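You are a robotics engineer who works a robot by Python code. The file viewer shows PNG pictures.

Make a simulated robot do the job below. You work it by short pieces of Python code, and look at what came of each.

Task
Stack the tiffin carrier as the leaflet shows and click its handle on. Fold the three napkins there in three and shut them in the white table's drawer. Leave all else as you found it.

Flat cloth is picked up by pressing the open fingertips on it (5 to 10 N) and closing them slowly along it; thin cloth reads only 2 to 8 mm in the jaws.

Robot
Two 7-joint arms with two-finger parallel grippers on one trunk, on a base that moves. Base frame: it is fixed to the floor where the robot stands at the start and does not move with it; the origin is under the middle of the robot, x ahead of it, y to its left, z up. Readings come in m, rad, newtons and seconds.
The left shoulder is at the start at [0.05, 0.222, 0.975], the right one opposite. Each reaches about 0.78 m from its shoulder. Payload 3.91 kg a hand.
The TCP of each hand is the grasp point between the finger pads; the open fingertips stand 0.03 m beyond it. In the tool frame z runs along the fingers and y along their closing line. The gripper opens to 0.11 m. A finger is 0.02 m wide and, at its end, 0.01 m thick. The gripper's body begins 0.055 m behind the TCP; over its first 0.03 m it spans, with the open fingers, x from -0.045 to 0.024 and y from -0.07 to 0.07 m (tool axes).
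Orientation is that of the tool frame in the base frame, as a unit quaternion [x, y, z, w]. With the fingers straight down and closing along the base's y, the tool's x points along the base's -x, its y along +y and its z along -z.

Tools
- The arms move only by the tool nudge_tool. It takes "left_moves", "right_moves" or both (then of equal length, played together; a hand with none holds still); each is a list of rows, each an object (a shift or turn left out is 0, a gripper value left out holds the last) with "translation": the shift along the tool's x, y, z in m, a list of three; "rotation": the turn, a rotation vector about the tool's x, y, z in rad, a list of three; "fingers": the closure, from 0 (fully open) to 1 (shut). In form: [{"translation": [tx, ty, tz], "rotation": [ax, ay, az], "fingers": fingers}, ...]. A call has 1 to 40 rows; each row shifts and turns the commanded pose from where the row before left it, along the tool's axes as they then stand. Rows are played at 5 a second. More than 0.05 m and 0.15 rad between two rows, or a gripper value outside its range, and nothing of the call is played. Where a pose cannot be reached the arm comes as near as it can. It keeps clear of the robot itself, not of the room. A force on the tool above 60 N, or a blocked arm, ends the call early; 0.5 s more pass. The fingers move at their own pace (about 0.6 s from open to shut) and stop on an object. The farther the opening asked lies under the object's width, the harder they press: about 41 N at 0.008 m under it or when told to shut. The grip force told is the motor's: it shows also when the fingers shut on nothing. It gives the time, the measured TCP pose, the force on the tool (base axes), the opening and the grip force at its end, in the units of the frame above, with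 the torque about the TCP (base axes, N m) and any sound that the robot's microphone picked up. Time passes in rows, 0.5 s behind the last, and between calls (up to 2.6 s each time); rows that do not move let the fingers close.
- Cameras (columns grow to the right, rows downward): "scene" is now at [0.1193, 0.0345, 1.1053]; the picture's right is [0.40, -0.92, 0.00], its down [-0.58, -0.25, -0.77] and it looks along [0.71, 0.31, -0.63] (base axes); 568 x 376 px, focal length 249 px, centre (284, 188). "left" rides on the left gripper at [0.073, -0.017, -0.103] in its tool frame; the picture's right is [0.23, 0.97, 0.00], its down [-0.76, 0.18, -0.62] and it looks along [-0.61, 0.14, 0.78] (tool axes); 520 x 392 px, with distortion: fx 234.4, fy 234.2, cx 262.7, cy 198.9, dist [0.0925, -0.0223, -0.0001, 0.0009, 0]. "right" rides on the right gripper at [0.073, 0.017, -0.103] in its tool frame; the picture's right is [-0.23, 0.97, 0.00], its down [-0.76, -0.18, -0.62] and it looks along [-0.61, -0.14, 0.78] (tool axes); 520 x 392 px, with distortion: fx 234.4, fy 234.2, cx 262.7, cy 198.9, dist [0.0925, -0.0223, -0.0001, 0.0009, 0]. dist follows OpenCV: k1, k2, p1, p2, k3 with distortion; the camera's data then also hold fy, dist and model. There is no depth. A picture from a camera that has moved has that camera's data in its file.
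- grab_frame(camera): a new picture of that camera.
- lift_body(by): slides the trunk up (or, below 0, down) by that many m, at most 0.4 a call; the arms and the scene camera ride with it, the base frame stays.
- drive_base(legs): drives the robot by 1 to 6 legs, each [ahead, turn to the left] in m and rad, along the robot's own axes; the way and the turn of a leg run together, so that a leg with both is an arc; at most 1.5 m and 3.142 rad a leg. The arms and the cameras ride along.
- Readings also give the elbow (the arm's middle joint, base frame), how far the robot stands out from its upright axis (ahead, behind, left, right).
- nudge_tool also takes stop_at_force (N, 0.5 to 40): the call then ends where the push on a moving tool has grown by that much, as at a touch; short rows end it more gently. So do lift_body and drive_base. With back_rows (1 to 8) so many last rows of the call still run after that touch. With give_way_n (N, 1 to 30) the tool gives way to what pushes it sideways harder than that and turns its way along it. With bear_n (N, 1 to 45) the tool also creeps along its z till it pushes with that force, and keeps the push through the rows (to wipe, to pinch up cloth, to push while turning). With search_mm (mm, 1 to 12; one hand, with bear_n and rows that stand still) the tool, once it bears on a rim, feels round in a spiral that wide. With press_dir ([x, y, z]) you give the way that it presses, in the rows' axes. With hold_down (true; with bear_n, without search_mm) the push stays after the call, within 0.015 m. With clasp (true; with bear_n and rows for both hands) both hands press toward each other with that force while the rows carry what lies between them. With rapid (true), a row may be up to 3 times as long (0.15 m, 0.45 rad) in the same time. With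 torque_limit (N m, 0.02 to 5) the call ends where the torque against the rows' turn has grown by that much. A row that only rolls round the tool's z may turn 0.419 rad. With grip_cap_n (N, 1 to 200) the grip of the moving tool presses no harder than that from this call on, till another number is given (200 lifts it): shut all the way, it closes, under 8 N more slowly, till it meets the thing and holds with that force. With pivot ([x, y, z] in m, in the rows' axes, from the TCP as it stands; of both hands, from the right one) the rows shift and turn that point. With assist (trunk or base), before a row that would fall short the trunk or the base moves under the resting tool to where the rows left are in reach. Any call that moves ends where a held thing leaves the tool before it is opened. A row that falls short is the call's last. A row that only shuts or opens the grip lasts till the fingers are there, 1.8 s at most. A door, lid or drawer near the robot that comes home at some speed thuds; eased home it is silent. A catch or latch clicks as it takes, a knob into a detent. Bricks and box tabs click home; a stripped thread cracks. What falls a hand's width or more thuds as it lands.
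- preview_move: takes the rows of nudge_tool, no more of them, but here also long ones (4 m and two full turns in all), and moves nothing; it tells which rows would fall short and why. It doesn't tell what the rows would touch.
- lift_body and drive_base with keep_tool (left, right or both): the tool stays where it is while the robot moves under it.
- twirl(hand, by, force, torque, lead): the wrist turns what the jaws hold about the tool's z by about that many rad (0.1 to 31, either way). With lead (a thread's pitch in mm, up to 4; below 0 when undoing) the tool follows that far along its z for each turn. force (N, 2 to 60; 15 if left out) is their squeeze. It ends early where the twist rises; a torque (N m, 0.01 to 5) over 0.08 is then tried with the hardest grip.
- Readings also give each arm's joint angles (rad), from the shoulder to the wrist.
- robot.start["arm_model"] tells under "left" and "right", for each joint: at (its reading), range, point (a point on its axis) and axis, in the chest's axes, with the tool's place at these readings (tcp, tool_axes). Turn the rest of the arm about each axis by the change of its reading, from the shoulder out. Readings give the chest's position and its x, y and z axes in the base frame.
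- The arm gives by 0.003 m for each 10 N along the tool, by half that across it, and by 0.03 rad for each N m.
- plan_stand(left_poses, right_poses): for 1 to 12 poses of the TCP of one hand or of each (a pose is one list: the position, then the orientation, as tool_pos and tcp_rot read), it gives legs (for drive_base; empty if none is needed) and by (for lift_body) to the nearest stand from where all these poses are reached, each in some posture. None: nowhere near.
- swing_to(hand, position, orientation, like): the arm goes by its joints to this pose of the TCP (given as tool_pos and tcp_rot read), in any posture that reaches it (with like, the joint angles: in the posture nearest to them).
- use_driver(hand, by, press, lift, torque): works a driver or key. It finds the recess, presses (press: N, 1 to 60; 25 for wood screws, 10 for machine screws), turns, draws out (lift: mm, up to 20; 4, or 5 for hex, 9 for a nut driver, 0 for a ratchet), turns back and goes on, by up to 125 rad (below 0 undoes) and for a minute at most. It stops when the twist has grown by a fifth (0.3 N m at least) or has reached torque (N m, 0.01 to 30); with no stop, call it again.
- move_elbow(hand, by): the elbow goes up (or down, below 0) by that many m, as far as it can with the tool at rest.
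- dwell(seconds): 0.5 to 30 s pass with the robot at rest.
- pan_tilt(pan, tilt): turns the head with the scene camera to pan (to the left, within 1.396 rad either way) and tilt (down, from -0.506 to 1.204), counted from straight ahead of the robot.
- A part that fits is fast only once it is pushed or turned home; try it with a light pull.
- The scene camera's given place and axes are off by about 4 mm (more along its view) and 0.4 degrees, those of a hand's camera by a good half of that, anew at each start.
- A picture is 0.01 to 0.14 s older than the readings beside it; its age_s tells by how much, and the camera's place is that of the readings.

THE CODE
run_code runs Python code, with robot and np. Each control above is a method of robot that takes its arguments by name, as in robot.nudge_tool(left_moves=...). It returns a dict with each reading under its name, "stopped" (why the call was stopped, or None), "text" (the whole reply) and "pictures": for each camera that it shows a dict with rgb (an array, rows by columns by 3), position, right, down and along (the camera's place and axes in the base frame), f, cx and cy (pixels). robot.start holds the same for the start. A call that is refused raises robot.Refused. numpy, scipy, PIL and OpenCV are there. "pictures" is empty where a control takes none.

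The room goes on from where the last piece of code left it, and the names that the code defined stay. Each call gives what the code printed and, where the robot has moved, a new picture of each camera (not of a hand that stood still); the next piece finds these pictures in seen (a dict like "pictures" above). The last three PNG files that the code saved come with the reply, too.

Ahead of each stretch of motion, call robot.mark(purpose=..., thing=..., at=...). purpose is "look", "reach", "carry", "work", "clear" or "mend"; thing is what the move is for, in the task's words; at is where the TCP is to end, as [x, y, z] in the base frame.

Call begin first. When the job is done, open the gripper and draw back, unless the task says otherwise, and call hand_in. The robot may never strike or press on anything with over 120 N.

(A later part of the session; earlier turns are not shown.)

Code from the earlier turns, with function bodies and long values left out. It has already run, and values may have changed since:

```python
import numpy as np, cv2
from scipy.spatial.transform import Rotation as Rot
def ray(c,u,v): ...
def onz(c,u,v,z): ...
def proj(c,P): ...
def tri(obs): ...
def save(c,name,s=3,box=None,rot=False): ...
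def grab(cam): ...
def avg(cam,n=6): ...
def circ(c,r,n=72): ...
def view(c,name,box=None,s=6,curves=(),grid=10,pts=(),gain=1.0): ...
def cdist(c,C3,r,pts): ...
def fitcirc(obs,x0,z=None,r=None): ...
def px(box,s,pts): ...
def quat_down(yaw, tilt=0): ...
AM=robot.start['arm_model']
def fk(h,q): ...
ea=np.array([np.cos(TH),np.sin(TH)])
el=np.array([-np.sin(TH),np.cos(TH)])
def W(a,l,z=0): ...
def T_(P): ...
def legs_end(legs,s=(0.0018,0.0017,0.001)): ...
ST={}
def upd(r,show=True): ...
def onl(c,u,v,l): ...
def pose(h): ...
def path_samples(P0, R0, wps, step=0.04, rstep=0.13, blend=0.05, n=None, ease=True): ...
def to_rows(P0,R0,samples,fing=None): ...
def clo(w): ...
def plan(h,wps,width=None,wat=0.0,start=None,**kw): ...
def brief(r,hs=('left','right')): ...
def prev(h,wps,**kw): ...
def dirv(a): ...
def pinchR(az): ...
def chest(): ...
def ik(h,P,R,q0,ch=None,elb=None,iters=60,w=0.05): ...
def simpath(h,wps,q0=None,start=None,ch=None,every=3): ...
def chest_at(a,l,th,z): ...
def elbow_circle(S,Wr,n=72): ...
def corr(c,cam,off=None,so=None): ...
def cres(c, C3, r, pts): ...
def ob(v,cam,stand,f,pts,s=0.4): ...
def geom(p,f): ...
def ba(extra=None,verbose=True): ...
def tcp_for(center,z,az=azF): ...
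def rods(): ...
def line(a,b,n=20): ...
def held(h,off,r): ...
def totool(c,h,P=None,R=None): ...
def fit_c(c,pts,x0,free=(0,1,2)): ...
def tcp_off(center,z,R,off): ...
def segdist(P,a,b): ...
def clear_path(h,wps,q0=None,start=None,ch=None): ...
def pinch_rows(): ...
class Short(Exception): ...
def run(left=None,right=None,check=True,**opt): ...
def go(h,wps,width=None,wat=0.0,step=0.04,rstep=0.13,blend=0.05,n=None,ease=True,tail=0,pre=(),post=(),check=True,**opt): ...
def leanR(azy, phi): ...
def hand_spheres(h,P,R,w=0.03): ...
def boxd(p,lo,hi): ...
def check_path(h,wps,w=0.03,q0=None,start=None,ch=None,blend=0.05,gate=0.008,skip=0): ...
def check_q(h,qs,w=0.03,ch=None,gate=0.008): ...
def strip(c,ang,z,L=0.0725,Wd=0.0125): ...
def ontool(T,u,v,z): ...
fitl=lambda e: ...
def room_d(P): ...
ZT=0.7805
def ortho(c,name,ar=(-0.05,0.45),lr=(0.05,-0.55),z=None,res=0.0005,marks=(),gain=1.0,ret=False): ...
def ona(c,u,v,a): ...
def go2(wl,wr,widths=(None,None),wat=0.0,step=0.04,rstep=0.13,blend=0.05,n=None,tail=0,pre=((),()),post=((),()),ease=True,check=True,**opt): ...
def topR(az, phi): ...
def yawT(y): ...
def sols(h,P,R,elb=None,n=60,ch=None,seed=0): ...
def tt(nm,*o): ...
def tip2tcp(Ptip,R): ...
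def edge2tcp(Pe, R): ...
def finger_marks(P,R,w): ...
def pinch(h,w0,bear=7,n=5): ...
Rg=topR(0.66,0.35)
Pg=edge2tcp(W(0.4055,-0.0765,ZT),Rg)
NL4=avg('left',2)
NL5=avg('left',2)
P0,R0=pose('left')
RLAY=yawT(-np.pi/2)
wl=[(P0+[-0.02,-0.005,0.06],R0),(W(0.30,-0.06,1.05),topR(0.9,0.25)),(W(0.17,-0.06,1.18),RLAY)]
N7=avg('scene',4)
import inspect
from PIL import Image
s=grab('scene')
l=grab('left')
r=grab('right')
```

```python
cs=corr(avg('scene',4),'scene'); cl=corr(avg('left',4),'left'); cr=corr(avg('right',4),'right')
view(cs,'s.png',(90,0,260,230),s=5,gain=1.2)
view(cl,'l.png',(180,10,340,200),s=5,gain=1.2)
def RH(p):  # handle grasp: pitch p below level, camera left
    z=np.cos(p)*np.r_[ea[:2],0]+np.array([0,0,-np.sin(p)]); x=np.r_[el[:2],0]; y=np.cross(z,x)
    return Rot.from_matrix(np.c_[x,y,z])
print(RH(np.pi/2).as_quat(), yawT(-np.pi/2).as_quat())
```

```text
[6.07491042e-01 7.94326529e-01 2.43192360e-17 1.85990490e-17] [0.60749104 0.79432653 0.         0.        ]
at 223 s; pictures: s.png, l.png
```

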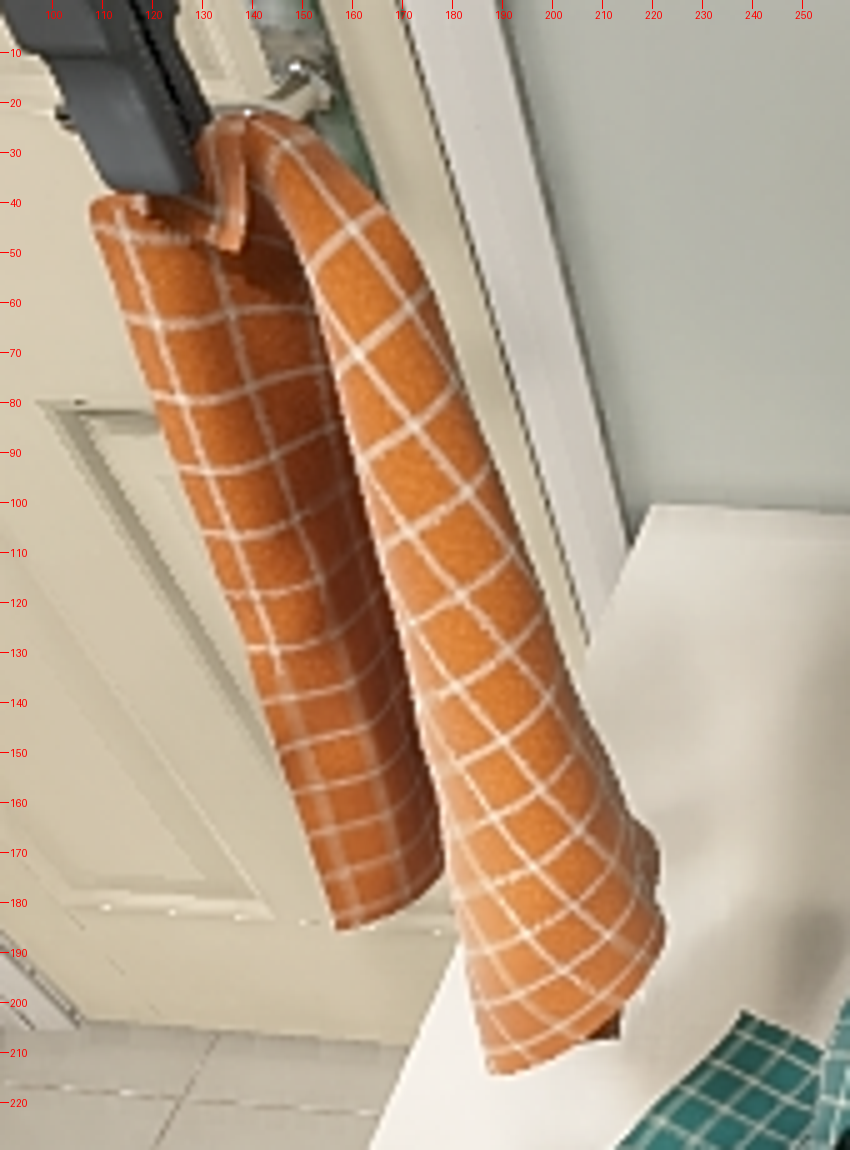

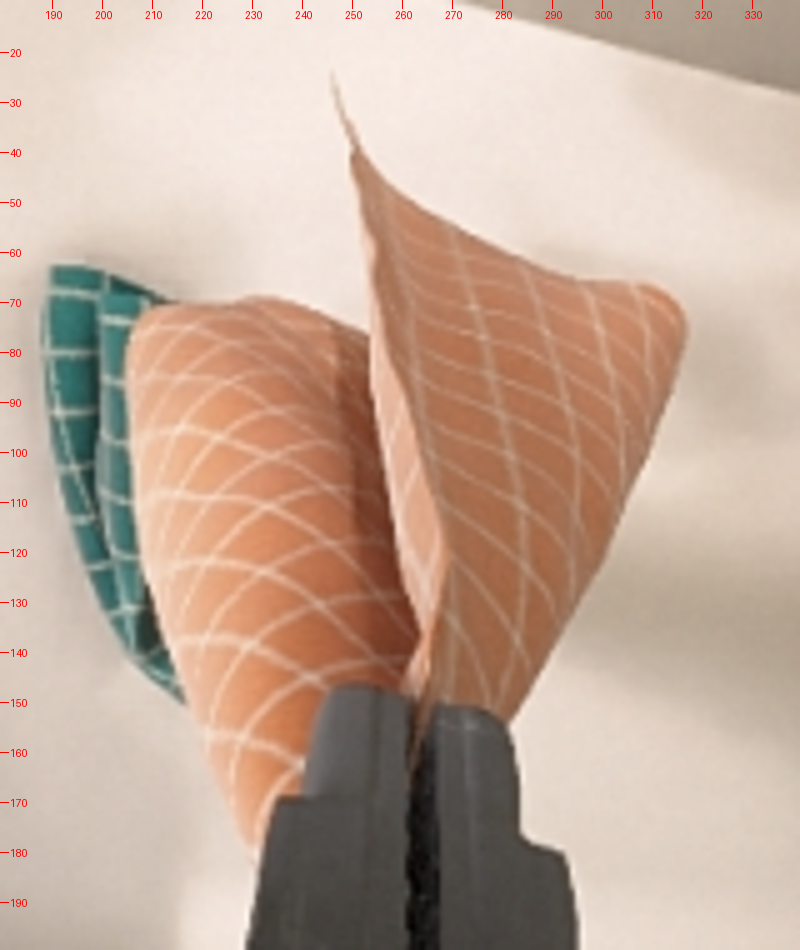

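```python
tt('adj corner',(cs,156.5,185),(cl,245.5,24))
tt('lowest',(cs,213,207),(cr,23,138.5))
Pb=lambda pull,p: W(0.0-pull,-0.342,0.696)-0.012*RH(p).apply([0,0,1])
for ab in (-0.50,-0.54):
  for cz in (1.153,1.08):
    ch=chest_at(ab,-0.285,0,cz)
    P0,R0=pose('right'); P0=P0+np.r_[ea[:2],0]*(ab+0.256)+[0,0,cz-1.153]
    print('base',ab,cz)
    wps=[(Pb(0,0.52)-0.09*RH(0.52).apply([0,0,1]),RH(0.52)),(Pb(0,0.52),None),(Pb(0.08,0.52),None),(Pb(0.2,1.0),RH(1.0)),(Pb(0.33,1.35),RH(1.35))]
    simpath('right',wps,start=(P0,R0),ch=ch,every=4)
```

```text
adj corner [ 0.1347 -0.0106  0.895 ] [[-0.3, 0.2], [0.3, 0.5]]
lowest [ 0.1654 -0.0884  0.7824] [[0.4, 1.0], [-2.5, -1.2]]
base -0.5 1.153
[-0.142 -0.417  0.963] elb [-0.231 -0.709  1.144] [ 1.54  0.81 -1.63  2.43 -2.11  1.54  1.5 ] 0.0
[-0.128 -0.397  0.908] elb [-0.199 -0.665  1.123] [ 1.47  0.62 -1.86  2.35 -2.44  1.59  1.34] 0.0
[-0.115 -0.378  0.852] elb [-0.177 -0.616  1.102] [ 1.42  0.43 -2.09  2.2  -2.72  1.6   1.19] 0.0
[-0.101 -0.359  0.797] elb [-0.157 -0.539  1.104] [ 1.45  0.15 -2.41  1.99 -2.84  1.54  1.17] 0.0
[-0.074 -0.343  0.741] elb [-0.162 -0.481  1.078] [ 1.37 -0.05 -2.55  1.71 -2.84  1.45  1.07] 0.0514
[-0.05  -0.342  0.702] elb [-0.172 -0.477  1.049] [ 1.27 -0.06 -2.55  1.5  -2.84  1.33  1.06] 0.0692
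[-0.153 -0.342  0.704] elb [-0.169 -0.495  1.052] [ 1.28 -0.   -2.55  1.82 -2.84  1.41  1.01] 0.0157
[-0.259 -0.342  0.707] elb [-0.17  -0.505  1.05 ] [ 1.27  0.03 -2.5   2.05 -2.68  1.33  0.97] 0.0
[-0.333 -0.342  0.708] elb [-0.178 -0.503  1.031] [ 1.2   0.03 -2.47  2.14 -2.59  1.31  0.98] 0.0
base -0.5 1.08
[-0.142 -0.417  0.892] elb [-0.231 -0.709  1.072] [ 1.54  0.81 -1.62  2.44 -2.1   1.55  1.5 ] 0.0
[-0.128 -0.397  0.855] elb [-0.199 -0.667  1.062] [ 1.52  0.63 -1.82  2.37 -2.37  1.61  1.33] 0.0
[-0.115 -0.378  0.818] elb [-0.176 -0.622  1.053] [ 1.5   0.46 -2.03  2.28 -2.61  1.64  1.16] 0.0
[-0.101 -0.359  0.78 ] elb [-0.162 -0.576  1.044] [ 1.49  0.29 -2.23  2.14 -2.82  1.63  0.99] 0.0
[-0.074 -0.343  0.74 ] elb [-0.152 -0.494  1.065] [ 1.57 -0.01 -2.55  1.94 -2.84  1.5   1.03] 0.0069
[-0.05  -0.342  0.702] elb [-0.155 -0.49   1.037] [ 1.48 -0.02 -2.55  1.76 -2.84  1.4   1.03] 0.0283
[-0.153 -0.342  0.704] elb [-0.154 -0.498  1.04 ] [ 1.49  0.01 -2.51  2.06 -2.76  1.47  1.02] 0.0
[-0.259 -0.342  0.707] elb [-0.155 -0.504  1.034] [ 1.47  0.04 -2.41  2.27 -2.53  1.4   1.  ] 0.0
[-0.333 -0.342  0.708] elb [-0.16  -0.497  1.01 ] [ 1.38  0.01 -2.36  2.36 -2.43  1.39  1.03] 0.0
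base -0.54 1.153
[-0.181 -0.417  0.963] elb [-0.271 -0.709  1.144] [ 1.54  0.81 -1.63  2.43 -2.11  1.54  1.5 ] 0.0
[-0.157 -0.397  0.908] elb [-0.239 -0.666  1.124] [ 1.48  0.63 -1.85  2.31 -2.43  1.56  1.31] 0.0
[-0.133 -0.378  0.852] elb [-0.218 -0.62   1.105] [ 1.43  0.45 -2.07  2.14 -2.7   1.54  1.13] 0.0
[-0.11  -0.359  0.797] elb [-0.198 -0.548  1.107] [ 1.46  0.18 -2.38  1.91 -2.84  1.45  1.1 ] 0.0
[-0.074 -0.343  0.741] elb [-0.201 -0.486  1.083] [ 1.39 -0.03 -2.55  1.6  -2.84  1.32  1.03] 0.0471
[-0.05  -0.342  0.702] elb [-0.211 -0.479  1.051] [ 1.28 -0.06 -2.55  1.37 -2.84  1.2   1.02] 0.0638
[-0.153 -0.342  0.704] elb [-0.205 -0.501  1.064] [ 1.32  0.02 -2.55  1.74 -2.84  1.28  0.96] 0.0068
[-0.259 -0.342  0.707] elb [-0.203 -0.512  1.071] [ 1.35  0.06 -2.49  1.98 -2.63  1.21  0.91] 0.0
[-0.333 -0.342  0.708] elb [-0.207 -0.511  1.058] [ 1.3   0.05 -2.47  2.09 -2.53  1.18  0.91] 0.0
base -0.54 1.08
[-0.181 -0.417  0.892] elb [-0.271 -0.709  1.072] [ 1.54  0.81 -1.62  2.43 -2.1   1.54  1.49] 0.0
[-0.157 -0.397  0.855] elb [-0.239 -0.668  1.063] [ 1.52  0.63 -1.81  2.34 -2.37  1.59  1.29] 0.0
[-0.133 -0.378  0.818] elb [-0.218 -0.626  1.055] [ 1.51  0.47 -2.01  2.21 -2.6   1.58  1.1 ] 0.0
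[-0.11  -0.359  0.78 ] elb [-0.204 -0.584  1.047] [ 1.5   0.31 -2.2   2.06 -2.81  1.54  0.92] 0.0
[-0.074 -0.343  0.74 ] elb [-0.192 -0.501  1.071] [ 1.6   0.02 -2.55  1.84 -2.84  1.37  0.99] 0.0055
[-0.05  -0.342  0.702] elb [-0.195 -0.495  1.041] [ 1.49 -0.   -2.55  1.64 -2.84  1.27  0.98] 0.0245
[-0.153 -0.342  0.704] elb [-0.193 -0.506  1.055] [ 1.54  0.04 -2.51  1.98 -2.74  1.34  0.96] 0.0
[-0.259 -0.342  0.707] elb [-0.192 -0.515  1.06 ] [ 1.56  0.07 -2.42  2.2  -2.49  1.25  0.92] 0.0
[-0.333 -0.342  0.708] elb [-0.194 -0.51   1.044] [ 1.5   0.06 -2.37  2.3  -2.38  1.24  0.95] 0.0
at 223 s; pictures: none, as the robot has not moved
```

```python
print(AM['right']['range']); print(AM['left']['range'])
def RH2(p,s=1):
    z=np.cos(p)*np.r_[ea[:2],0]+np.array([0,0,-np.sin(p)]); x=s*np.r_[el[:2],0]; y=np.cross(z,x)
    return Rot.from_matrix(np.c_[x,y,z])
for cz in (1.153,1.05):
  ch=chest_at(-0.53,-0.285,0,cz)
  for s in (1,-1):
    for p,pull in ((0.52,0),(0.7,0),(1.0,0.2),(1.3,0.32)):
        R=RH2(p,s); P=W(-pull,-0.342,0.696)-0.012*R.apply([0,0,1])
        so=sols('right',P,R,ch=ch,n=25)
        print(cz,s,p,pull,[(q.round(2).tolist(),T_(e).round(2).tolist()) for q,e in so if q[3]>0 and q[0]>-0.5][:4])
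```

```text
[[-1.15192, 2.96706], [-0.40143, 2.56563], [-2.56563, 2.56563], [0.03491, 2.51327], [-2.86234, 2.86234], [-2.00713, 2.00713], [-3.00197, 3.00197]]
[[-1.15192, 2.96706], [-0.40143, 2.56563], [-2.56563, 2.56563], [0.03491, 2.51327], [-2.86234, 2.86234], [-2.00713, 2.00713], [-3.00197, 3.00197]]
1.153 1 0.52 0 [([0.82, 0.27, -1.75, 1.26, -0.32, -1.06, -2.8], [-0.27, -0.57, 0.95]), ([0.05, -0.38, -0.05, 1.26, 2.3, 0.33, -1.05], [-0.45, -0.4, 0.88]), ([0.37, 0.18, -1.0, 1.26, -0.66, -0.83, 2.98], [-0.36, -0.54, 0.88]), ([0.43, 0.21, -1.11, 1.26, 2.53, 0.88, -0.08], [-0.35, -0.55, 0.89])]
1.153 1 0.7 0 [([0.87, 0.29, -1.71, 1.3, -0.05, -1.02, -2.98], [-0.26, -0.57, 0.96]), ([0.1, -0.38, -0.07, 1.3, 2.54, 0.59, -1.28], [-0.43, -0.4, 0.88]), ([1.34, -0.0, -2.55, 1.3, -2.82, 0.94, 0.83], [-0.19, -0.5, 1.07]), ([0.6, 0.27, -1.28, 1.3, -0.22, -0.98, 2.98], [-0.31, -0.57, 0.92])]
1.153 1 1.0 0.2 [([0.77, 0.44, -1.84, 1.9, 0.09, -1.43, -2.91], [-0.29, -0.62, 0.95]), ([-0.49, -0.38, -0.3, 1.9, 2.58, 0.94, -1.4], [-0.59, -0.39, 0.9]), ([0.36, 0.46, -1.37, 1.9, -0.12, -1.42, 2.98], [-0.38, -0.62, 0.9]), ([-0.49, -0.38, -0.3, 1.9, -0.56, -0.94, 1.74], [-0.59, -0.39, 0.9])]
1.153 1 1.3 0.32 [([0.63, 0.47, -1.82, 2.09, 0.24, -1.56, -2.91], [-0.32, -0.62, 0.93]), ([1.16, 0.17, -2.36, 2.09, -2.63, 1.34, 0.79], [-0.21, -0.54, 1.02]), ([0.21, 0.48, -1.39, 2.09, 0.02, -1.61, 2.98], [-0.42, -0.63, 0.89])]
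1.153 -1 0.52 0 [([0.96, 0.23, -1.98, 1.26, -0.2, -1.09, 0.5], [-0.24, -0.56, 0.98]), ([0.05, -0.38, -0.05, 1.26, -0.84, -0.33, -1.05], [-0.45, -0.4, 0.88]), ([1.23, 0.01, -2.51, 1.26, 0.1, -1.11, 0.9], [-0.21, -0.5, 1.04]), ([0.36, 0.18, -0.99, 1.26, -0.67, -0.83, -0.17], [-0.36, -0.54, 0.88])]
1.153 -1 0.7 0 [([1.31, 0.03, -2.49, 1.3, -2.84, 0.95, -2.36], [-0.2, -0.5, 1.06]), ([0.1, -0.38, -0.07, 1.3, -0.6, -0.59, -1.28], [-0.43, -0.4, 0.88]), ([1.16, 0.18, -2.18, 1.3, 0.16, -1.0, 0.52], [-0.21, -0.54, 1.02]), ([0.49, 0.23, -1.1, 1.3, -0.29, -0.95, -0.3], [-0.33, -0.56, 0.9])]
1.153 -1 1.0 0.2 [([-0.49, -0.38, -0.3, 1.9, 2.58, 0.94, 1.74], [-0.59, -0.39, 0.9]), ([1.33, 0.06, -2.5, 1.9, -2.73, 1.25, -2.24], [-0.19, -0.51, 1.07]), ([1.04, 0.33, -2.14, 1.9, 0.23, -1.38, 0.51], [-0.24, -0.59, 1.0]), ([-0.39, -0.16, -0.46, 1.9, -0.53, -1.07, -1.15], [-0.58, -0.45, 0.88])]
1.153 -1 1.3 0.32 [([0.75, 0.43, -1.94, 2.09, -2.84, 1.53, -2.81], [-0.3, -0.61, 0.94]), ([1.21, 0.12, -2.41, 2.09, -2.61, 1.3, -2.29], [-0.21, -0.53, 1.03]), ([0.62, 0.47, -1.81, 2.09, 0.24, -1.56, 0.22], [-0.32, -0.62, 0.93]), ([1.34, -0.05, -2.55, 2.09, 0.59, -1.18, 1.05], [-0.19, -0.48, 1.07])]
1.05 1 0.52 0 [([0.98, 0.4, -1.7, 1.64, -0.13, -1.25, -2.98], [-0.25, -0.61, 0.89]), ([0.01, -0.38, -0.19, 1.64, 2.55, 0.67, -1.33], [-0.46, -0.39, 0.78]), ([0.65, 0.38, -1.28, 1.64, -0.3, -1.18, 2.98], [-0.3, -0.6, 0.83]), ([0.43, 0.27, -0.98, 1.64, 2.72, 1.1, -0.42], [-0.35, -0.57, 0.79])]
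1.05 1 0.7 0 [([1.16, 0.39, -1.82, 1.64, 0.2, -1.21, -2.98], [-0.22, -0.6, 0.93]), ([0.09, -0.38, -0.19, 1.64, 2.63, 0.94, -1.38], [-0.43, -0.39, 0.78]), ([1.48, 0.23, -2.25, 1.64, -2.77, 1.1, 0.53], [-0.19, -0.56, 1.01]), ([0.84, 0.4, -1.41, 1.64, 0.04, -1.24, 2.98], [-0.27, -0.61, 0.86])]
1.05 1 1.0 0.2 [([0.97, 0.47, -1.78, 2.2, -2.84, 1.66, 0.22], [-0.26, -0.62, 0.89]), ([1.52, 0.2, -2.29, 2.2, -2.57, 1.4, 0.76], [-0.19, -0.55, 1.02]), ([0.9, 0.48, -1.71, 2.2, 0.26, -1.68, -2.98], [-0.27, -0.63, 0.88]), ([-0.46, -0.38, -0.47, 2.2, 2.52, 1.3, -1.44], [-0.59, -0.39, 0.8])]
1.05 1 1.3 0.32 [([0.53, 0.45, -1.52, 2.39, -2.84, 1.94, 0.07], [-0.34, -0.62, 0.81]), ([0.63, 0.45, -1.61, 2.39, 0.36, -1.91, -2.98], [-0.32, -0.62, 0.83]), ([1.4, 0.17, -2.22, 2.39, -2.39, 1.46, 0.84], [-0.19, -0.54, 0.99]), ([0.3, 0.42, -1.34, 2.39, 0.14, -1.99, 2.98], [-0.39, -0.61, 0.78])]
1.05 -1 0.52 0 [([1.3, 0.29, -2.13, 1.64, 0.07, -1.26, 0.51], [-0.2, -0.58, 0.96]), ([0.05, -0.23, -0.33, 1.64, -0.6, -0.77, -1.12], [-0.45, -0.43, 0.76]), ([0.02, -0.31, -0.26, 1.64, 2.54, 0.72, 1.91], [-0.45, -0.41, 0.77]), ([0.49, 0.31, -1.07, 1.64, -0.38, -1.13, -0.34], [-0.34, -0.58, 0.8])]
1.05 -1 0.7 0 [([1.66, 0.05, -2.52, 1.64, -2.67, 1.0, -2.34], [-0.18, -0.51, 1.06]), ([1.27, 0.35, -1.96, 1.64, 0.26, -1.18, 0.27], [-0.21, -0.59, 0.96]), ([0.17, -0.15, -0.4, 1.64, -0.43, -1.05, -1.12], [-0.41, -0.45, 0.76]), ([1.67, 0.03, -2.55, 1.64, 0.48, -0.98, 0.83], [-0.18, -0.5, 1.06])]
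1.05 -1 1.0 0.2 [([-0.4, -0.28, -0.52, 2.2, 2.55, 1.37, 1.8], [-0.58, -0.42, 0.78]), ([0.97, 0.47, -1.78, 2.2, -2.84, 1.66, -2.92], [-0.26, -0.62, 0.89]), ([1.51, 0.21, -2.29, 2.2, -2.58, 1.41, -2.39], [-0.19, -0.55, 1.02]), ([0.3, 0.4, -1.14, 2.2, -0.09, -1.73, -0.41], [-0.39, -0.61, 0.78])]
1.05 -1 1.3 0.32 [([0.82, 0.43, -1.76, 2.39, -2.66, 1.84, -2.81], [-0.28, -0.61, 0.86]), ([0.58, 0.45, -1.57, 2.39, 0.34, -1.92, 0.12], [-0.33, -0.62, 0.82]), ([1.93, -0.38, -2.51, 2.39, 0.81, -0.9, 1.44], [-0.22, -0.39, 1.13]), ([1.93, -0.38, -2.51, 2.39, -2.34, 0.9, -1.71], [-0.22, -0.39, 1.13])]
at 223 s; pictures: none, as the robot has not moved
```

```python
def RHd(p,d): return RH(p)*Rot.from_euler('y',d)
def Pb(pull,R,dep=0.012): return W(0.0-pull,-0.342,0.696)-dep*R.apply([0,0,1])
def body_pts(P,R,w):
    L=[(x,y,z) for x in (-0.045,0.024) for y in (-0.07,0.07) for z in (-0.055,-0.085)]+[(x,s*(w/2+0.01),0.03) for x in (-0.01,0.01) for s in (-1,1)]+[(0.1,0.017,-0.11),(0.1,0.045,-0.11),(0.1,-0.015,-0.11)]
    return np.array([T_(P+R.apply(p)) for p in L])
for cz in (1.153,1.09):
  ch=chest_at(-0.53,-0.285,0,cz)
  for p,d in ((0.4,0.3),(0.4,0.5),(0.55,0.3),(0.55,0.45)):
    P0,R0=pose('right'); P0=P0+np.r_[ea[:2],0]*(-0.53+0.256)+[0,0,cz-1.153]
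    R=RHd(p,d); B=body_pts(Pb(0,R),R,0.034)
    print(cz,p,d,'max a body',B[:8,0].max().round(3),'z there',B[B[:8,0].argmax(),2].round(3),'tip a',B[8:12,0].max().round(3))
    wps=[(Pb(0,R)-0.09*R.apply([0,0,1]),R),(Pb(0,R),None)]
    q=simpath('right',wps,start=(P0,R0),ch=ch,every=100)
    R2=RHd(1.25,d*0.6)
    q=simpath('right',[(Pb(0.08,R),None),(Pb(0.32,R2),R2)],q0=q,start=(Pb(0,R),R),ch=ch,every=100)
```

```text
1.153 0.4 0.3 max a body -0.019 z there 0.78 tip a 0.029
[-0.171 -0.418  0.963] elb [-0.263 -0.711  1.144] [ 1.53  0.82 -1.63  2.44 -2.12  1.54  1.5 ] 0.0
[-0.011 -0.346  0.7  ] elb [-0.199 -0.475  1.057] [ 1.3  -0.07 -2.55  1.34 -2.84  1.09  1.37] 0.2361
[-0.025 -0.346  0.7  ] elb [-0.199 -0.474  1.059] [ 1.3  -0.07 -2.55  1.4  -2.84  1.14  1.37] 0.2341
[-0.324 -0.344  0.707] elb [-0.202 -0.534  1.047] [ 1.26  0.13 -2.55  2.15 -2.84  1.19  1.04] 0.0181
1.153 0.4 0.5 max a body -0.007 z there 0.775 tip a 0.029
[-0.171 -0.418  0.964] elb [-0.264 -0.713  1.144] [ 1.53  0.83 -1.62  2.44 -2.12  1.53  1.49] 0.0
[-0.01  -0.348  0.7  ] elb [-0.196 -0.479  1.065] [ 1.32 -0.06 -2.55  1.4  -2.84  1.06  1.59] 0.3353
[-0.024 -0.348  0.7  ] elb [-0.196 -0.477  1.067] [ 1.33 -0.06 -2.55  1.46 -2.84  1.1   1.57] 0.3306
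[-0.324 -0.346  0.707] elb [-0.211 -0.571  1.041] [ 1.23  0.25 -2.55  2.18 -2.84  1.13  1.02] 0.1052
1.153 0.55 0.3 max a body -0.007 z there 0.782 tip a 0.031
[-0.171 -0.418  0.963] elb [-0.263 -0.712  1.144] [ 1.53  0.82 -1.62  2.44 -2.12  1.53  1.49] 0.0
[-0.01  -0.346  0.702] elb [-0.194 -0.501  1.069] [ 1.34  0.02 -2.55  1.38 -2.84  0.93  1.3 ] 0.1986
[-0.024 -0.346  0.702] elb [-0.193 -0.5    1.071] [ 1.35  0.01 -2.55  1.44 -2.84  0.98  1.3 ] 0.1962
[-0.324 -0.344  0.707] elb [-0.202 -0.534  1.047] [ 1.26  0.13 -2.55  2.15 -2.84  1.19  1.04] 0.0181
1.153 0.55 0.45 max a body 0.002 z there 0.777 tip a 0.032
[-0.171 -0.418  0.964] elb [-0.264 -0.713  1.144] [ 1.53  0.83 -1.62  2.44 -2.12  1.53  1.49] 0.0
[-0.009 -0.347  0.702] elb [-0.194 -0.512  1.07 ] [ 1.34  0.05 -2.55  1.42 -2.84  0.9   1.46] 0.2837
[-0.024 -0.347  0.702] elb [-0.193 -0.511  1.072] [ 1.35  0.05 -2.55  1.48 -2.84  0.94  1.45] 0.2771
[-0.324 -0.345  0.707] elb [-0.208 -0.56   1.043] [ 1.24  0.22 -2.55  2.17 -2.84  1.14  1.03] 0.0808
1.09 0.4 0.3 max a body -0.019 z there 0.78 tip a 0.029
[-0.171 -0.418  0.902] elb [-0.263 -0.711  1.082] [ 1.54  0.82 -1.62  2.44 -2.11  1.54  1.5 ] 0.0
[-0.011 -0.346  0.7  ] elb [-0.185 -0.492  1.051] [ 1.49 -0.01 -2.55  1.59 -2.84  1.14  1.31] 0.1951
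[-0.025 -0.346  0.7  ] elb [-0.185 -0.489  1.053] [ 1.5  -0.02 -2.55  1.64 -2.84  1.18  1.32] 0.1939
[-0.324 -0.344  0.707] elb [-0.186 -0.523  1.039] [ 1.45  0.09 -2.52  2.36 -2.77  1.25  1.1 ] 0.0
1.09 0.4 0.5 max a body -0.007 z there 0.775 tip a 0.029
[-0.171 -0.418  0.902] elb [-0.264 -0.713  1.082] [ 1.54  0.83 -1.62  2.44 -2.12  1.53  1.49] 0.0
[-0.01  -0.348  0.7  ] elb [-0.184 -0.504  1.055] [ 1.51  0.03 -2.55  1.64 -2.84  1.09  1.48] 0.2867
[-0.024 -0.348  0.7  ] elb [-0.184 -0.501  1.057] [ 1.52  0.02 -2.55  1.69 -2.84  1.13  1.47] 0.2818
[-0.324 -0.346  0.707] elb [-0.2   -0.579  1.018] [ 1.37  0.28 -2.5   2.38 -2.84  1.2   0.98] 0.0583
1.09 0.55 0.3 max a body -0.007 z there 0.782 tip a 0.031
[-0.171 -0.418  0.902] elb [-0.263 -0.712  1.082] [ 1.54  0.82 -1.62  2.44 -2.11  1.53  1.49] 0.0
[-0.01  -0.346  0.702] elb [-0.184 -0.526  1.057] [ 1.52  0.1  -2.55  1.61 -2.84  0.97  1.19] 0.1668
[-0.024 -0.346  0.702] elb [-0.184 -0.524  1.059] [ 1.52  0.09 -2.55  1.66 -2.84  1.02  1.2 ] 0.1629
[-0.324 -0.344  0.707] elb [-0.186 -0.523  1.039] [ 1.45  0.09 -2.52  2.36 -2.77  1.25  1.1 ] 0.0
1.09 0.55 0.45 max a body 0.002 z there 0.777 tip a 0.032
[-0.171 -0.418  0.902] elb [-0.264 -0.713  1.082] [ 1.54  0.83 -1.62  2.44 -2.11  1.53  1.49] 0.0
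[-0.009 -0.347  0.702] elb [-0.187 -0.552  1.052] [ 1.5   0.19 -2.55  1.66 -2.84  0.92  1.27] 0.272
[-0.024 -0.347  0.702] elb [-0.187 -0.55   1.054] [ 1.51  0.18 -2.55  1.71 -2.84  0.97  1.27] 0.2641
[-0.324 -0.345  0.707] elb [-0.191 -0.554  1.03 ] [ 1.42  0.2  -2.53  2.37 -2.84  1.21  1.07] 0.036
at 223 s; pictures: none, as the robot has not moved
```

```python
for cz in (1.153,1.10):
  ch=chest_at(-0.53,-0.285,0,cz)
  for p,d in ((0.5,-0.2),(0.5,-0.35),(0.6,-0.3)):
    P0,R0=pose('right'); P0=P0+np.r_[ea[:2],0]*(-0.53+0.256)+[0,0,cz-1.153]
    R=RHd(p,d); B=body_pts(Pb(0,R),R,0.034)
    print(cz,p,d,'max a body',B[:8,0].max().round(3),'z there',B[B[:8,0].argmax(),2].round(3),'tip a',B[8:12,0].max().round(3),'cam a',B[12:,0].max().round(3))
    wps=[(Pb(0,R)-0.09*R.apply([0,0,1]),R),(Pb(0,R),None)]
    q=simpath('right',wps,start=(P0,R0),ch=ch,every=100)
    R2=RHd(1.25,0)
    q=simpath('right',[(Pb(0.08,R),None),(Pb(0.32,R2),R2)],q0=q,start=(Pb(0,R),R),ch=ch,every=5)
```

```text
1.153 0.5 -0.2 max a body -0.02 z there 0.787 tip a 0.03 cam a -0.066
[-0.171 -0.416  0.963] elb [-0.259 -0.708  1.144] [ 1.54  0.8  -1.63  2.43 -2.1   1.55  1.5 ] 0.0
[-0.01  -0.34   0.702] elb [-0.214 -0.468  1.023] [ 1.17 -0.09 -2.48  1.13 -2.84  1.24  0.79] 0.0
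[-0.025 -0.34   0.702] elb [-0.213 -0.47   1.024] [ 1.17 -0.08 -2.49  1.18 -2.84  1.29  0.81] 0.0
[-0.167 -0.34   0.704] elb [-0.205 -0.49   1.038] [ 1.23 -0.02 -2.49  1.72 -2.78  1.49  0.92] 0.0
[-0.31  -0.342  0.707] elb [-0.206 -0.517  1.035] [ 1.21  0.08 -2.44  2.07 -2.66  1.36  0.91] 0.0
[-0.324 -0.342  0.707] elb [-0.207 -0.519  1.032] [ 1.21  0.08 -2.44  2.1  -2.65  1.34  0.91] 0.0
1.153 0.5 -0.35 max a body -0.014 z there 0.784 tip a 0.031 cam a -0.049
[-0.171 -0.415  0.963] elb [-0.258 -0.706  1.145] [ 1.54  0.8  -1.63  2.42 -2.1   1.55  1.5 ] 0.0
[-0.01  -0.338  0.701] elb [-0.224 -0.442  1.014] [ 1.13 -0.18 -2.48  0.98 -2.68  1.31  0.71] 0.0
[-0.025 -0.338  0.701] elb [-0.223 -0.444  1.015] [ 1.13 -0.17 -2.48  1.05 -2.69  1.36  0.74] 0.0
[-0.169 -0.339  0.703] elb [-0.208 -0.478  1.033] [ 1.21 -0.06 -2.45  1.66 -2.67  1.54  0.89] 0.0
[-0.31  -0.342  0.707] elb [-0.207 -0.517  1.034] [ 1.21  0.07 -2.44  2.07 -2.65  1.37  0.91] 0.0
[-0.324 -0.342  0.707] elb [-0.208 -0.52   1.032] [ 1.2   0.09 -2.44  2.1  -2.65  1.35  0.91] 0.0
1.153 0.6 -0.3 max a body -0.007 z there 0.786 tip a 0.032 cam a -0.046
[-0.171 -0.416  0.963] elb [-0.259 -0.707  1.145] [ 1.54  0.8  -1.62  2.42 -2.1   1.55  1.5 ] 0.0
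[-0.009 -0.338  0.702] elb [-0.214 -0.46   1.026] [ 1.18 -0.12 -2.42  1.07 -2.67  1.24  0.64] 0.0
[-0.024 -0.338  0.702] elb [-0.213 -0.462  1.027] [ 1.18 -0.11 -2.43  1.14 -2.68  1.29  0.67] 0.0
[-0.167 -0.34   0.704] elb [-0.205 -0.493  1.037] [ 1.22 -0.   -2.42  1.69 -2.68  1.48  0.83] 0.0
[-0.309 -0.342  0.707] elb [-0.209 -0.525  1.029] [ 1.19  0.1  -2.41  2.07 -2.66  1.38  0.87] 0.0
[-0.324 -0.342  0.707] elb [-0.211 -0.527  1.026] [ 1.18  0.11 -2.42  2.1  -2.67  1.36  0.88] 0.0
1.1 0.5 -0.2 max a body -0.02 z there 0.787 tip a 0.03 cam a -0.066
[-0.171 -0.416  0.911] elb [-0.259 -0.708  1.092] [ 1.54  0.8  -1.62  2.43 -2.1   1.55  1.5 ] 0.0
[-0.01  -0.34   0.702] elb [-0.195 -0.485  1.013] [ 1.33 -0.03 -2.44  1.36 -2.79  1.33  0.76] 0.0
[-0.025 -0.34   0.702] elb [-0.195 -0.486  1.014] [ 1.33 -0.03 -2.44  1.41 -2.8   1.38  0.78] 0.0
[-0.167 -0.34   0.704] elb [-0.193 -0.506  1.017] [ 1.34  0.04 -2.4   1.9  -2.73  1.57  0.87] 0.0
[-0.31  -0.342  0.707] elb [-0.198 -0.531  1.005] [ 1.29  0.13 -2.34  2.24 -2.58  1.47  0.88] 0.0
[-0.324 -0.342  0.707] elb [-0.199 -0.532  1.002] [ 1.28  0.13 -2.34  2.26 -2.57  1.45  0.88] 0.0
1.1 0.5 -0.35 max a body -0.014 z there 0.784 tip a 0.031 cam a -0.049
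[-0.171 -0.415  0.911] elb [-0.258 -0.706  1.093] [ 1.54  0.8  -1.62  2.42 -2.09  1.55  1.5 ] 0.0
[-0.01  -0.338  0.701] elb [-0.201 -0.458  1.006] [ 1.3  -0.12 -2.43  1.23 -2.63  1.41  0.71] 0.0
[-0.025 -0.338  0.701] elb [-0.201 -0.459  1.007] [ 1.3  -0.12 -2.44  1.29 -2.64  1.45  0.74] 0.0
[-0.169 -0.339  0.703] elb [-0.194 -0.487  1.017] [ 1.34 -0.02 -2.39  1.85 -2.6   1.62  0.88] 0.0
[-0.31  -0.342  0.707] elb [-0.196 -0.524  1.01 ] [ 1.31  0.1  -2.35  2.23 -2.56  1.46  0.9 ] 0.0
[-0.324 -0.342  0.707] elb [-0.197 -0.526  1.008] [ 1.3   0.11 -2.35  2.26 -2.56  1.44  0.9 ] 0.0
1.1 0.6 -0.3 max a body -0.007 z there 0.786 tip a 0.032 cam a -0.046
[-0.171 -0.416  0.912] elb [-0.259 -0.707  1.093] [ 1.54  0.8  -1.62  2.42 -2.09  1.55  1.5 ] 0.0
[-0.009 -0.338  0.702] elb [-0.196 -0.477  1.015] [ 1.33 -0.06 -2.37  1.3  -2.62  1.33  0.62] 0.0
[-0.024 -0.338  0.702] elb [-0.195 -0.478  1.016] [ 1.33 -0.05 -2.38  1.36 -2.63  1.38  0.65] 0.0
[-0.167 -0.34   0.704] elb [-0.193 -0.503  1.02 ] [ 1.35  0.03 -2.35  1.87 -2.61  1.56  0.81] 0.0
[-0.309 -0.342  0.707] elb [-0.198 -0.531  1.005] [ 1.29  0.13 -2.33  2.24 -2.57  1.47  0.87] 0.0
[-0.324 -0.342  0.707] elb [-0.2   -0.533  1.002] [ 1.28  0.14 -2.33  2.26 -2.57  1.45  0.87] 0.0
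at 223 s; pictures: none, as the robot has not moved
```

```python
PL,RL=pose('left')
tgt=PL+np.array([0,0,0.075])
robot.mark(purpose='carry',thing='orange napkin',at=tgt.round(3).tolist())
go('left',[(tgt,None)],step=0.025)
PR,RR=pose('right')
robot.mark(purpose='reach',thing="white table's drawer handle",at=(PR-0.274*np.r_[ea[:2],0]).round(3).tolist())
r=brief(robot.drive_base(legs=[[-0.274,0]]))
print(T_(chest()[0]).round(3))
```

```text
t 224.1 stopped: None
  left pos [0.6057 0.4947 1.2518] T [ 0.17  -0.057  1.252] z-axis [ 0.001 -0.006 -1.   ] yaw -1.307 F [-0.9, 0.3, -2.0] M [-0.17, -0.11, -0.13] w 0.002 g 40.8 
     elbowT [-0.041  0.108  1.333] q [2.431, 0.672, -1.895, 1.393, 2.189, -1.916, -0.852]
  >> left joints allow a turn about the tool's z of: [2.094, -4.014] | stops so far: 1
t 226.3 stopped: None
  left pos [0.341  0.4232 1.2516] T [-0.104 -0.056  1.252] z-axis [ 0.001 -0.006 -1.   ] yaw -1.305 F [-2.0, 0.7, -0.3] M [-0.15, -0.23, -0.09] w 0.002 g 40.9 
     elbowT [-0.316  0.107  1.333] q [2.429, 0.674, -1.895, 1.395, 2.189, -1.915, -0.85]
  right pos [0.3696 0.0557 0.9699] T [-0.173 -0.419  0.97 ] z-axis [ 0.407  0.149 -0.901] yaw -2.776 F [-1.3, -1.5, -0.6] M [0.25, -0.09, 0.1] w 0.0355 g 0.1 
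     elbowT [-0.264 -0.715  1.146] q [1.546, 0.834, -1.597, 2.442, -2.063, 1.536, 1.52]
  >> stops so far: 1
[-0.53  -0.286  1.152]
at 226 s; pictures: scene, right, left
```

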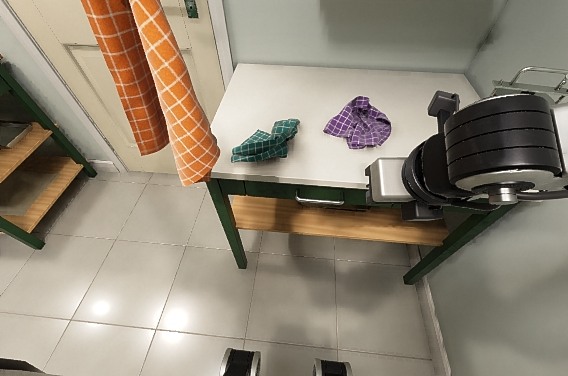

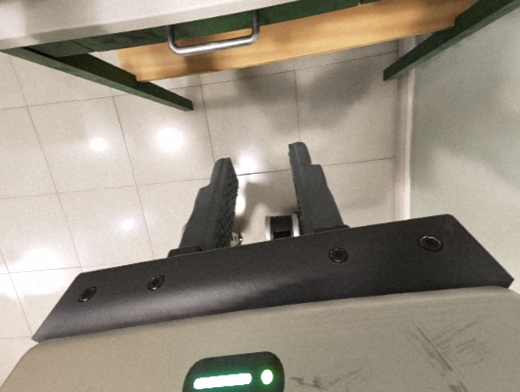

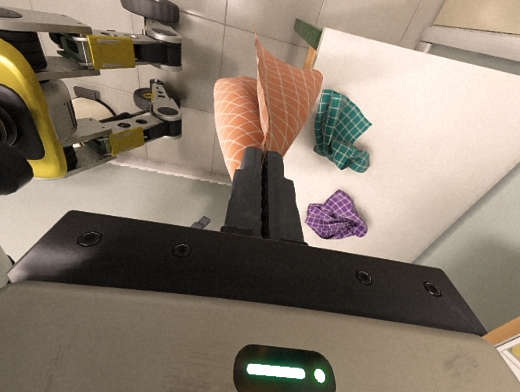

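```python
crA=corr(avg('right',4),'right'); csA=corr(avg('scene',4),'scene')
RD=RHd(0.5,-0.25)
pre=Pb(0,RD)-0.075*RD.apply([0,0,1])
check_path('right',[(pre,RD)],w=0.035)
robot.mark(purpose='reach',thing="white table's drawer handle",at=Pb(0,RD).round(3).tolist())
go('right',[(pre,RD)],step=0.045)
crB=corr(avg('right',4),'right')
bar=np.array([W(0,l,0.696) for l in np.linspace(-0.28,-0.405,8)])
view(crA,'a.png',(140,0,300,80),s=6,curves=[bar],gain=1.3)
view(crB,'b.png',None,s=2,curves=[bar],grid=20,gain=1.4)
```

```text
{'rail': (0.078, 'elbow', 0), 'rail_any': (0.068, 'elbow', 0)} n 17 ikerr 0.0 q [ 1.24 -0.11 -2.44  1.42 -2.76  1.53  0.82] elbow [-0.206 -0.462  1.041]
t 232.4 stopped: None
  right pos [0.4396 0.1772 0.7361] T [-0.074 -0.32   0.736] z-axis [ 0.887 -0.014 -0.462] yaw -1.304 F [0.1, -1.2, -0.4] M [0.06, 0.36, 0.31] w 0.0355 g 0.0 
     elbowT [-0.206 -0.462  1.04 ] q [1.234, -0.108, -2.431, 1.414, -2.766, 1.534, 0.813]
  >> right joints allow a turn about the tool's z of: [2.269, -3.84] | stops so far: 1
at 232 s; pictures: scene, right, a.png, b.png
```

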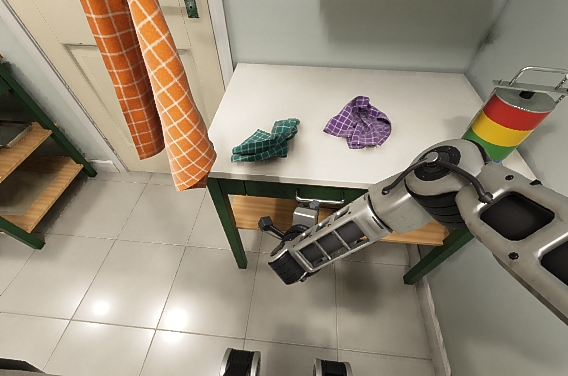

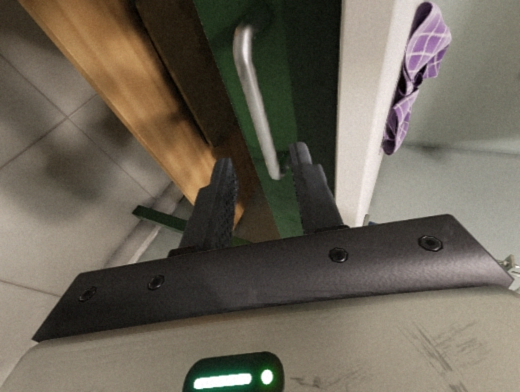

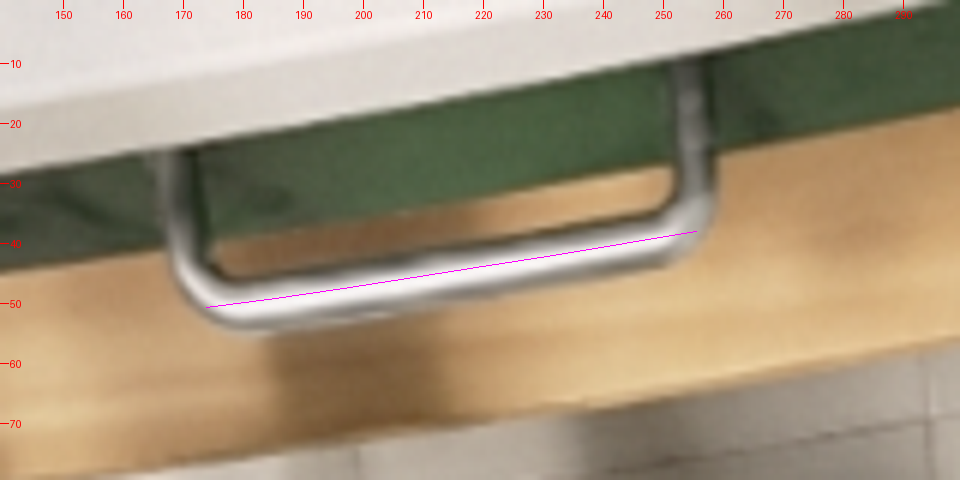

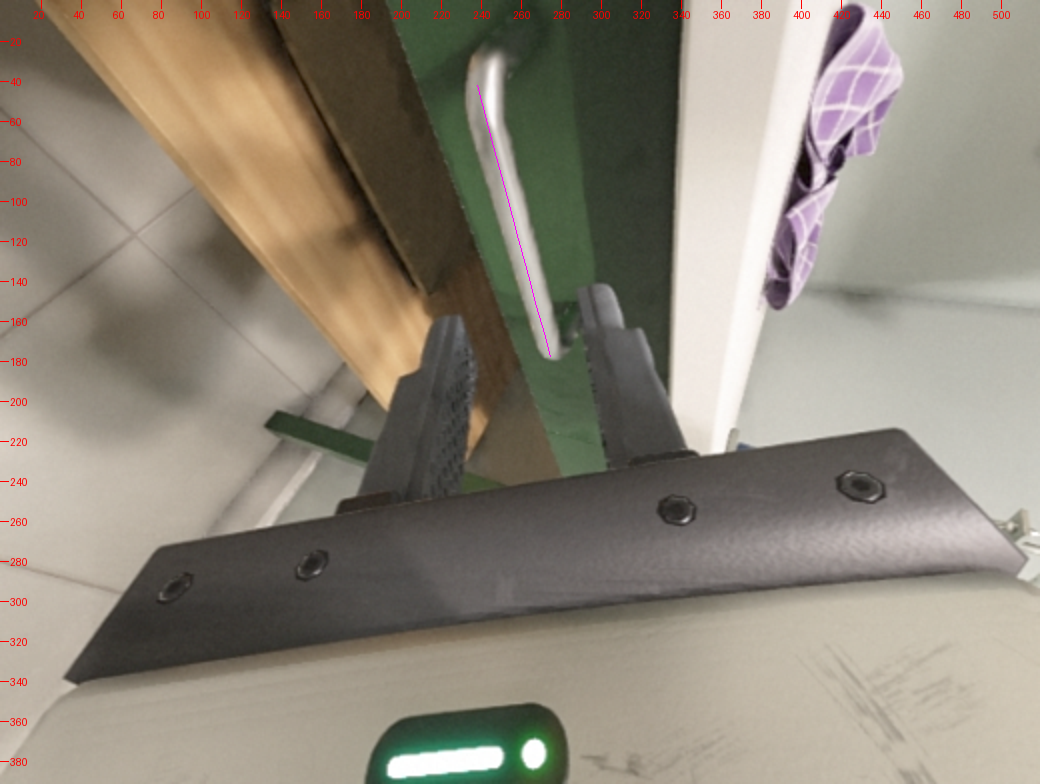

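```python
Pg=Pb(0,RD,0.011)+[0,0,0.001]
go('right',[(Pg,RD)],step=0.025,post=[{'fingers':1.0},{}])
print(ST['right_width'])
assert 0.005<ST['right_width']<0.016
EA=np.r_[ea[:2],0]; EL=np.r_[el[:2],0]; EZ=np.array([0,0,1.])
P,R=pose('right')
robot.mark(purpose='work',thing="white table's drawer",at=(P-0.13*EA).round(3).tolist())
go('right',[(P-0.13*EA,None)],step=0.018,give_way_n=8,tail=2)
```

```text
t 234.4 stopped: None
  right pos [0.5068 0.1745 0.7027] T [-0.01  -0.34   0.703] z-axis [ 0.886 -0.014 -0.463] yaw -1.298 F [-0.1, -1.1, 1.2] M [0.02, 0.11, 0.48] w 0.0117 g 40.6 
     elbowT [-0.216 -0.464  1.019] q [1.159, -0.105, -2.459, 1.094, -2.798, 1.276, 0.749]
  >> right joints allow a turn about the tool's z of: [2.269, -3.665] | stops so far: 1
0.0117
t 236.8 stopped: None
  right pos [0.3857 0.1406 0.7027] T [-0.135 -0.341  0.703] z-axis [ 0.887 -0.013 -0.462] yaw -1.299 F [6.1, -2.2, 0.2] M [0.15, 0.3, 0.65] w 0.0117 g 40.8 
     elbowT [-0.222 -0.47   1.007] q [1.112, -0.086, -2.492, 1.492, -2.855, 1.665, 0.916]
  >> right joints allow a turn about the tool's z of: [2.094, -3.84] | stops so far: 1
at 237 s; pictures: scene, right
```

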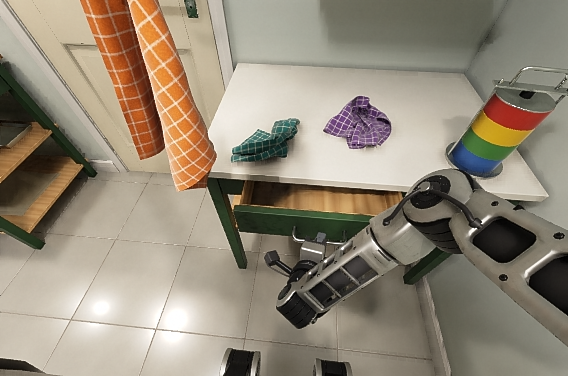

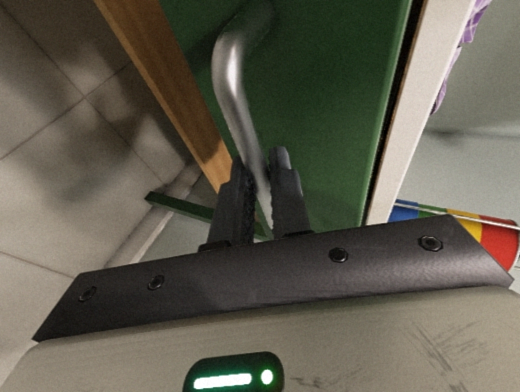

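```python
R1=RHd(1.0,-0.15); R2=RHd(1.42,0)
wps=[(Pb(0.22,R1,0.011)+[0,0,0.001],R1),(Pb(0.335,R2,0.011)+[0,0,0.001],R2)]
prev('right',wps,step=0.02)
print([x for x in r['text'].split('\n') if 'stands out' in x])
```

```text
12 every row is in reach
['stands out: [0.48, 0.29, 0.46, 0.49]']
at 237 s; pictures: scene
```

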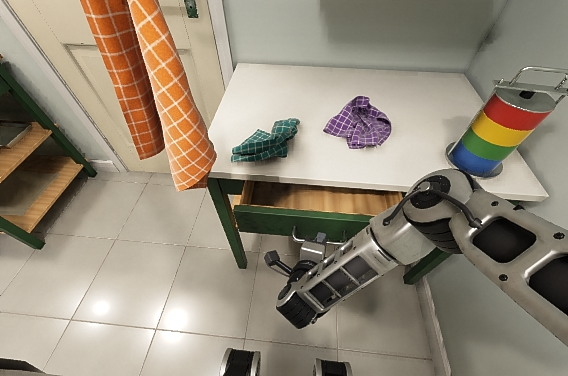

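```python
robot.mark(purpose='work',thing="white table's drawer",at=wps[-1][0].round(3).tolist())
r=go('right',wps,step=0.02,stop_at_force=14)
```

```text
t 245.3 stopped: None
  right pos [0.1936 0.0848 0.7104] T [-0.335 -0.344  0.71 ] z-axis [ 0.161  0.021 -0.987] yaw -1.297 F [9.8, -10.2, 7.1] M [-0.27, -0.27, 0.45] w 0.0117 g 40.8 
     elbowT [-0.212 -0.548  1.026] q [1.18, 0.183, -2.33, 2.105, -2.51, 1.281, 0.724]
  >> right joints allow a turn about the tool's z of: [2.967, -0.873] | stops so far: 1
at 245 s; pictures: scene, right
```

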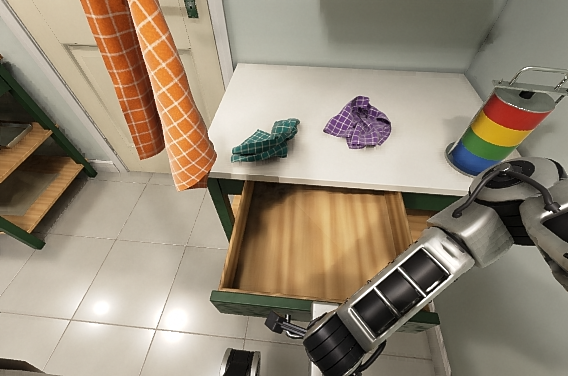

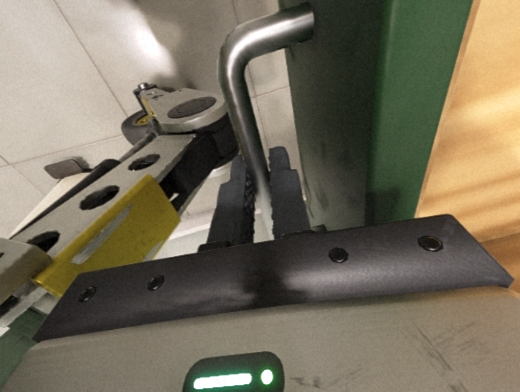

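```python
P,R=pose('right')
RS=topR(1.45,1.4)
wps=[(P+[0,0,0.10]+0.012*EA*0,None),(W(-0.25,-0.34,0.92),topR(1.5,0.6)),(W(-0.13,-0.29,1.0),RS)]
check_path('right',wps,w=0.035,blend=0.04)
pre=[{'fingers':clo(0.033)},{}]
rows=pre+plan('right',wps,step=0.04,blend=0.04)
print(robot.preview_move(right_moves=rows)['text'])
```

```text
{'rail': (0.047, 'elbow', 16), 'rail_any': (0.037, 'elbow', 15)} n 21 ikerr 0.0 q [ 1.03  0.87 -1.34  2.   -0.78  0.38 -1.22] elbow [-0.3   -0.724  1.049]
every row is in reach
at 245 s; pictures: scene
```

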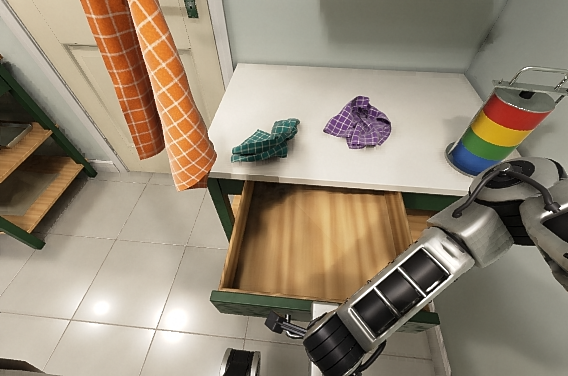

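```python
robot.mark(purpose='reach',thing='orange napkin',at=wps[-1][0].round(3).tolist())
r=run(right=rows)
cs=corr(avg('scene',3),'scene'); cr=corr(avg('right',3),'right'); cl=corr(avg('left',3),'left')
view(cr,'r.png',None,s=2,grid=20,gain=1.2)
view(cs,'s.png',None,s=2,grid=20,gain=1.2)
```

```text
t 249.9 stopped: None
  right pos [0.3799 0.1863 0.9963] T [-0.129 -0.295  0.996] z-axis [-0.139  0.979 -0.148] yaw -1.433 F [0.8, -1.3, -4.0] M [0.62, 0.12, 0.03] w 0.0328 g 0.1 
     elbowT [-0.309 -0.724  1.039] q [0.96, 0.878, -1.283, 1.991, -0.749, 0.4, -1.26]
  >> right joints allow a turn about the tool's z of: [5.934, -2.094] | stops so far: 1
at 250 s; pictures: scene, right, r.png, s.png
```

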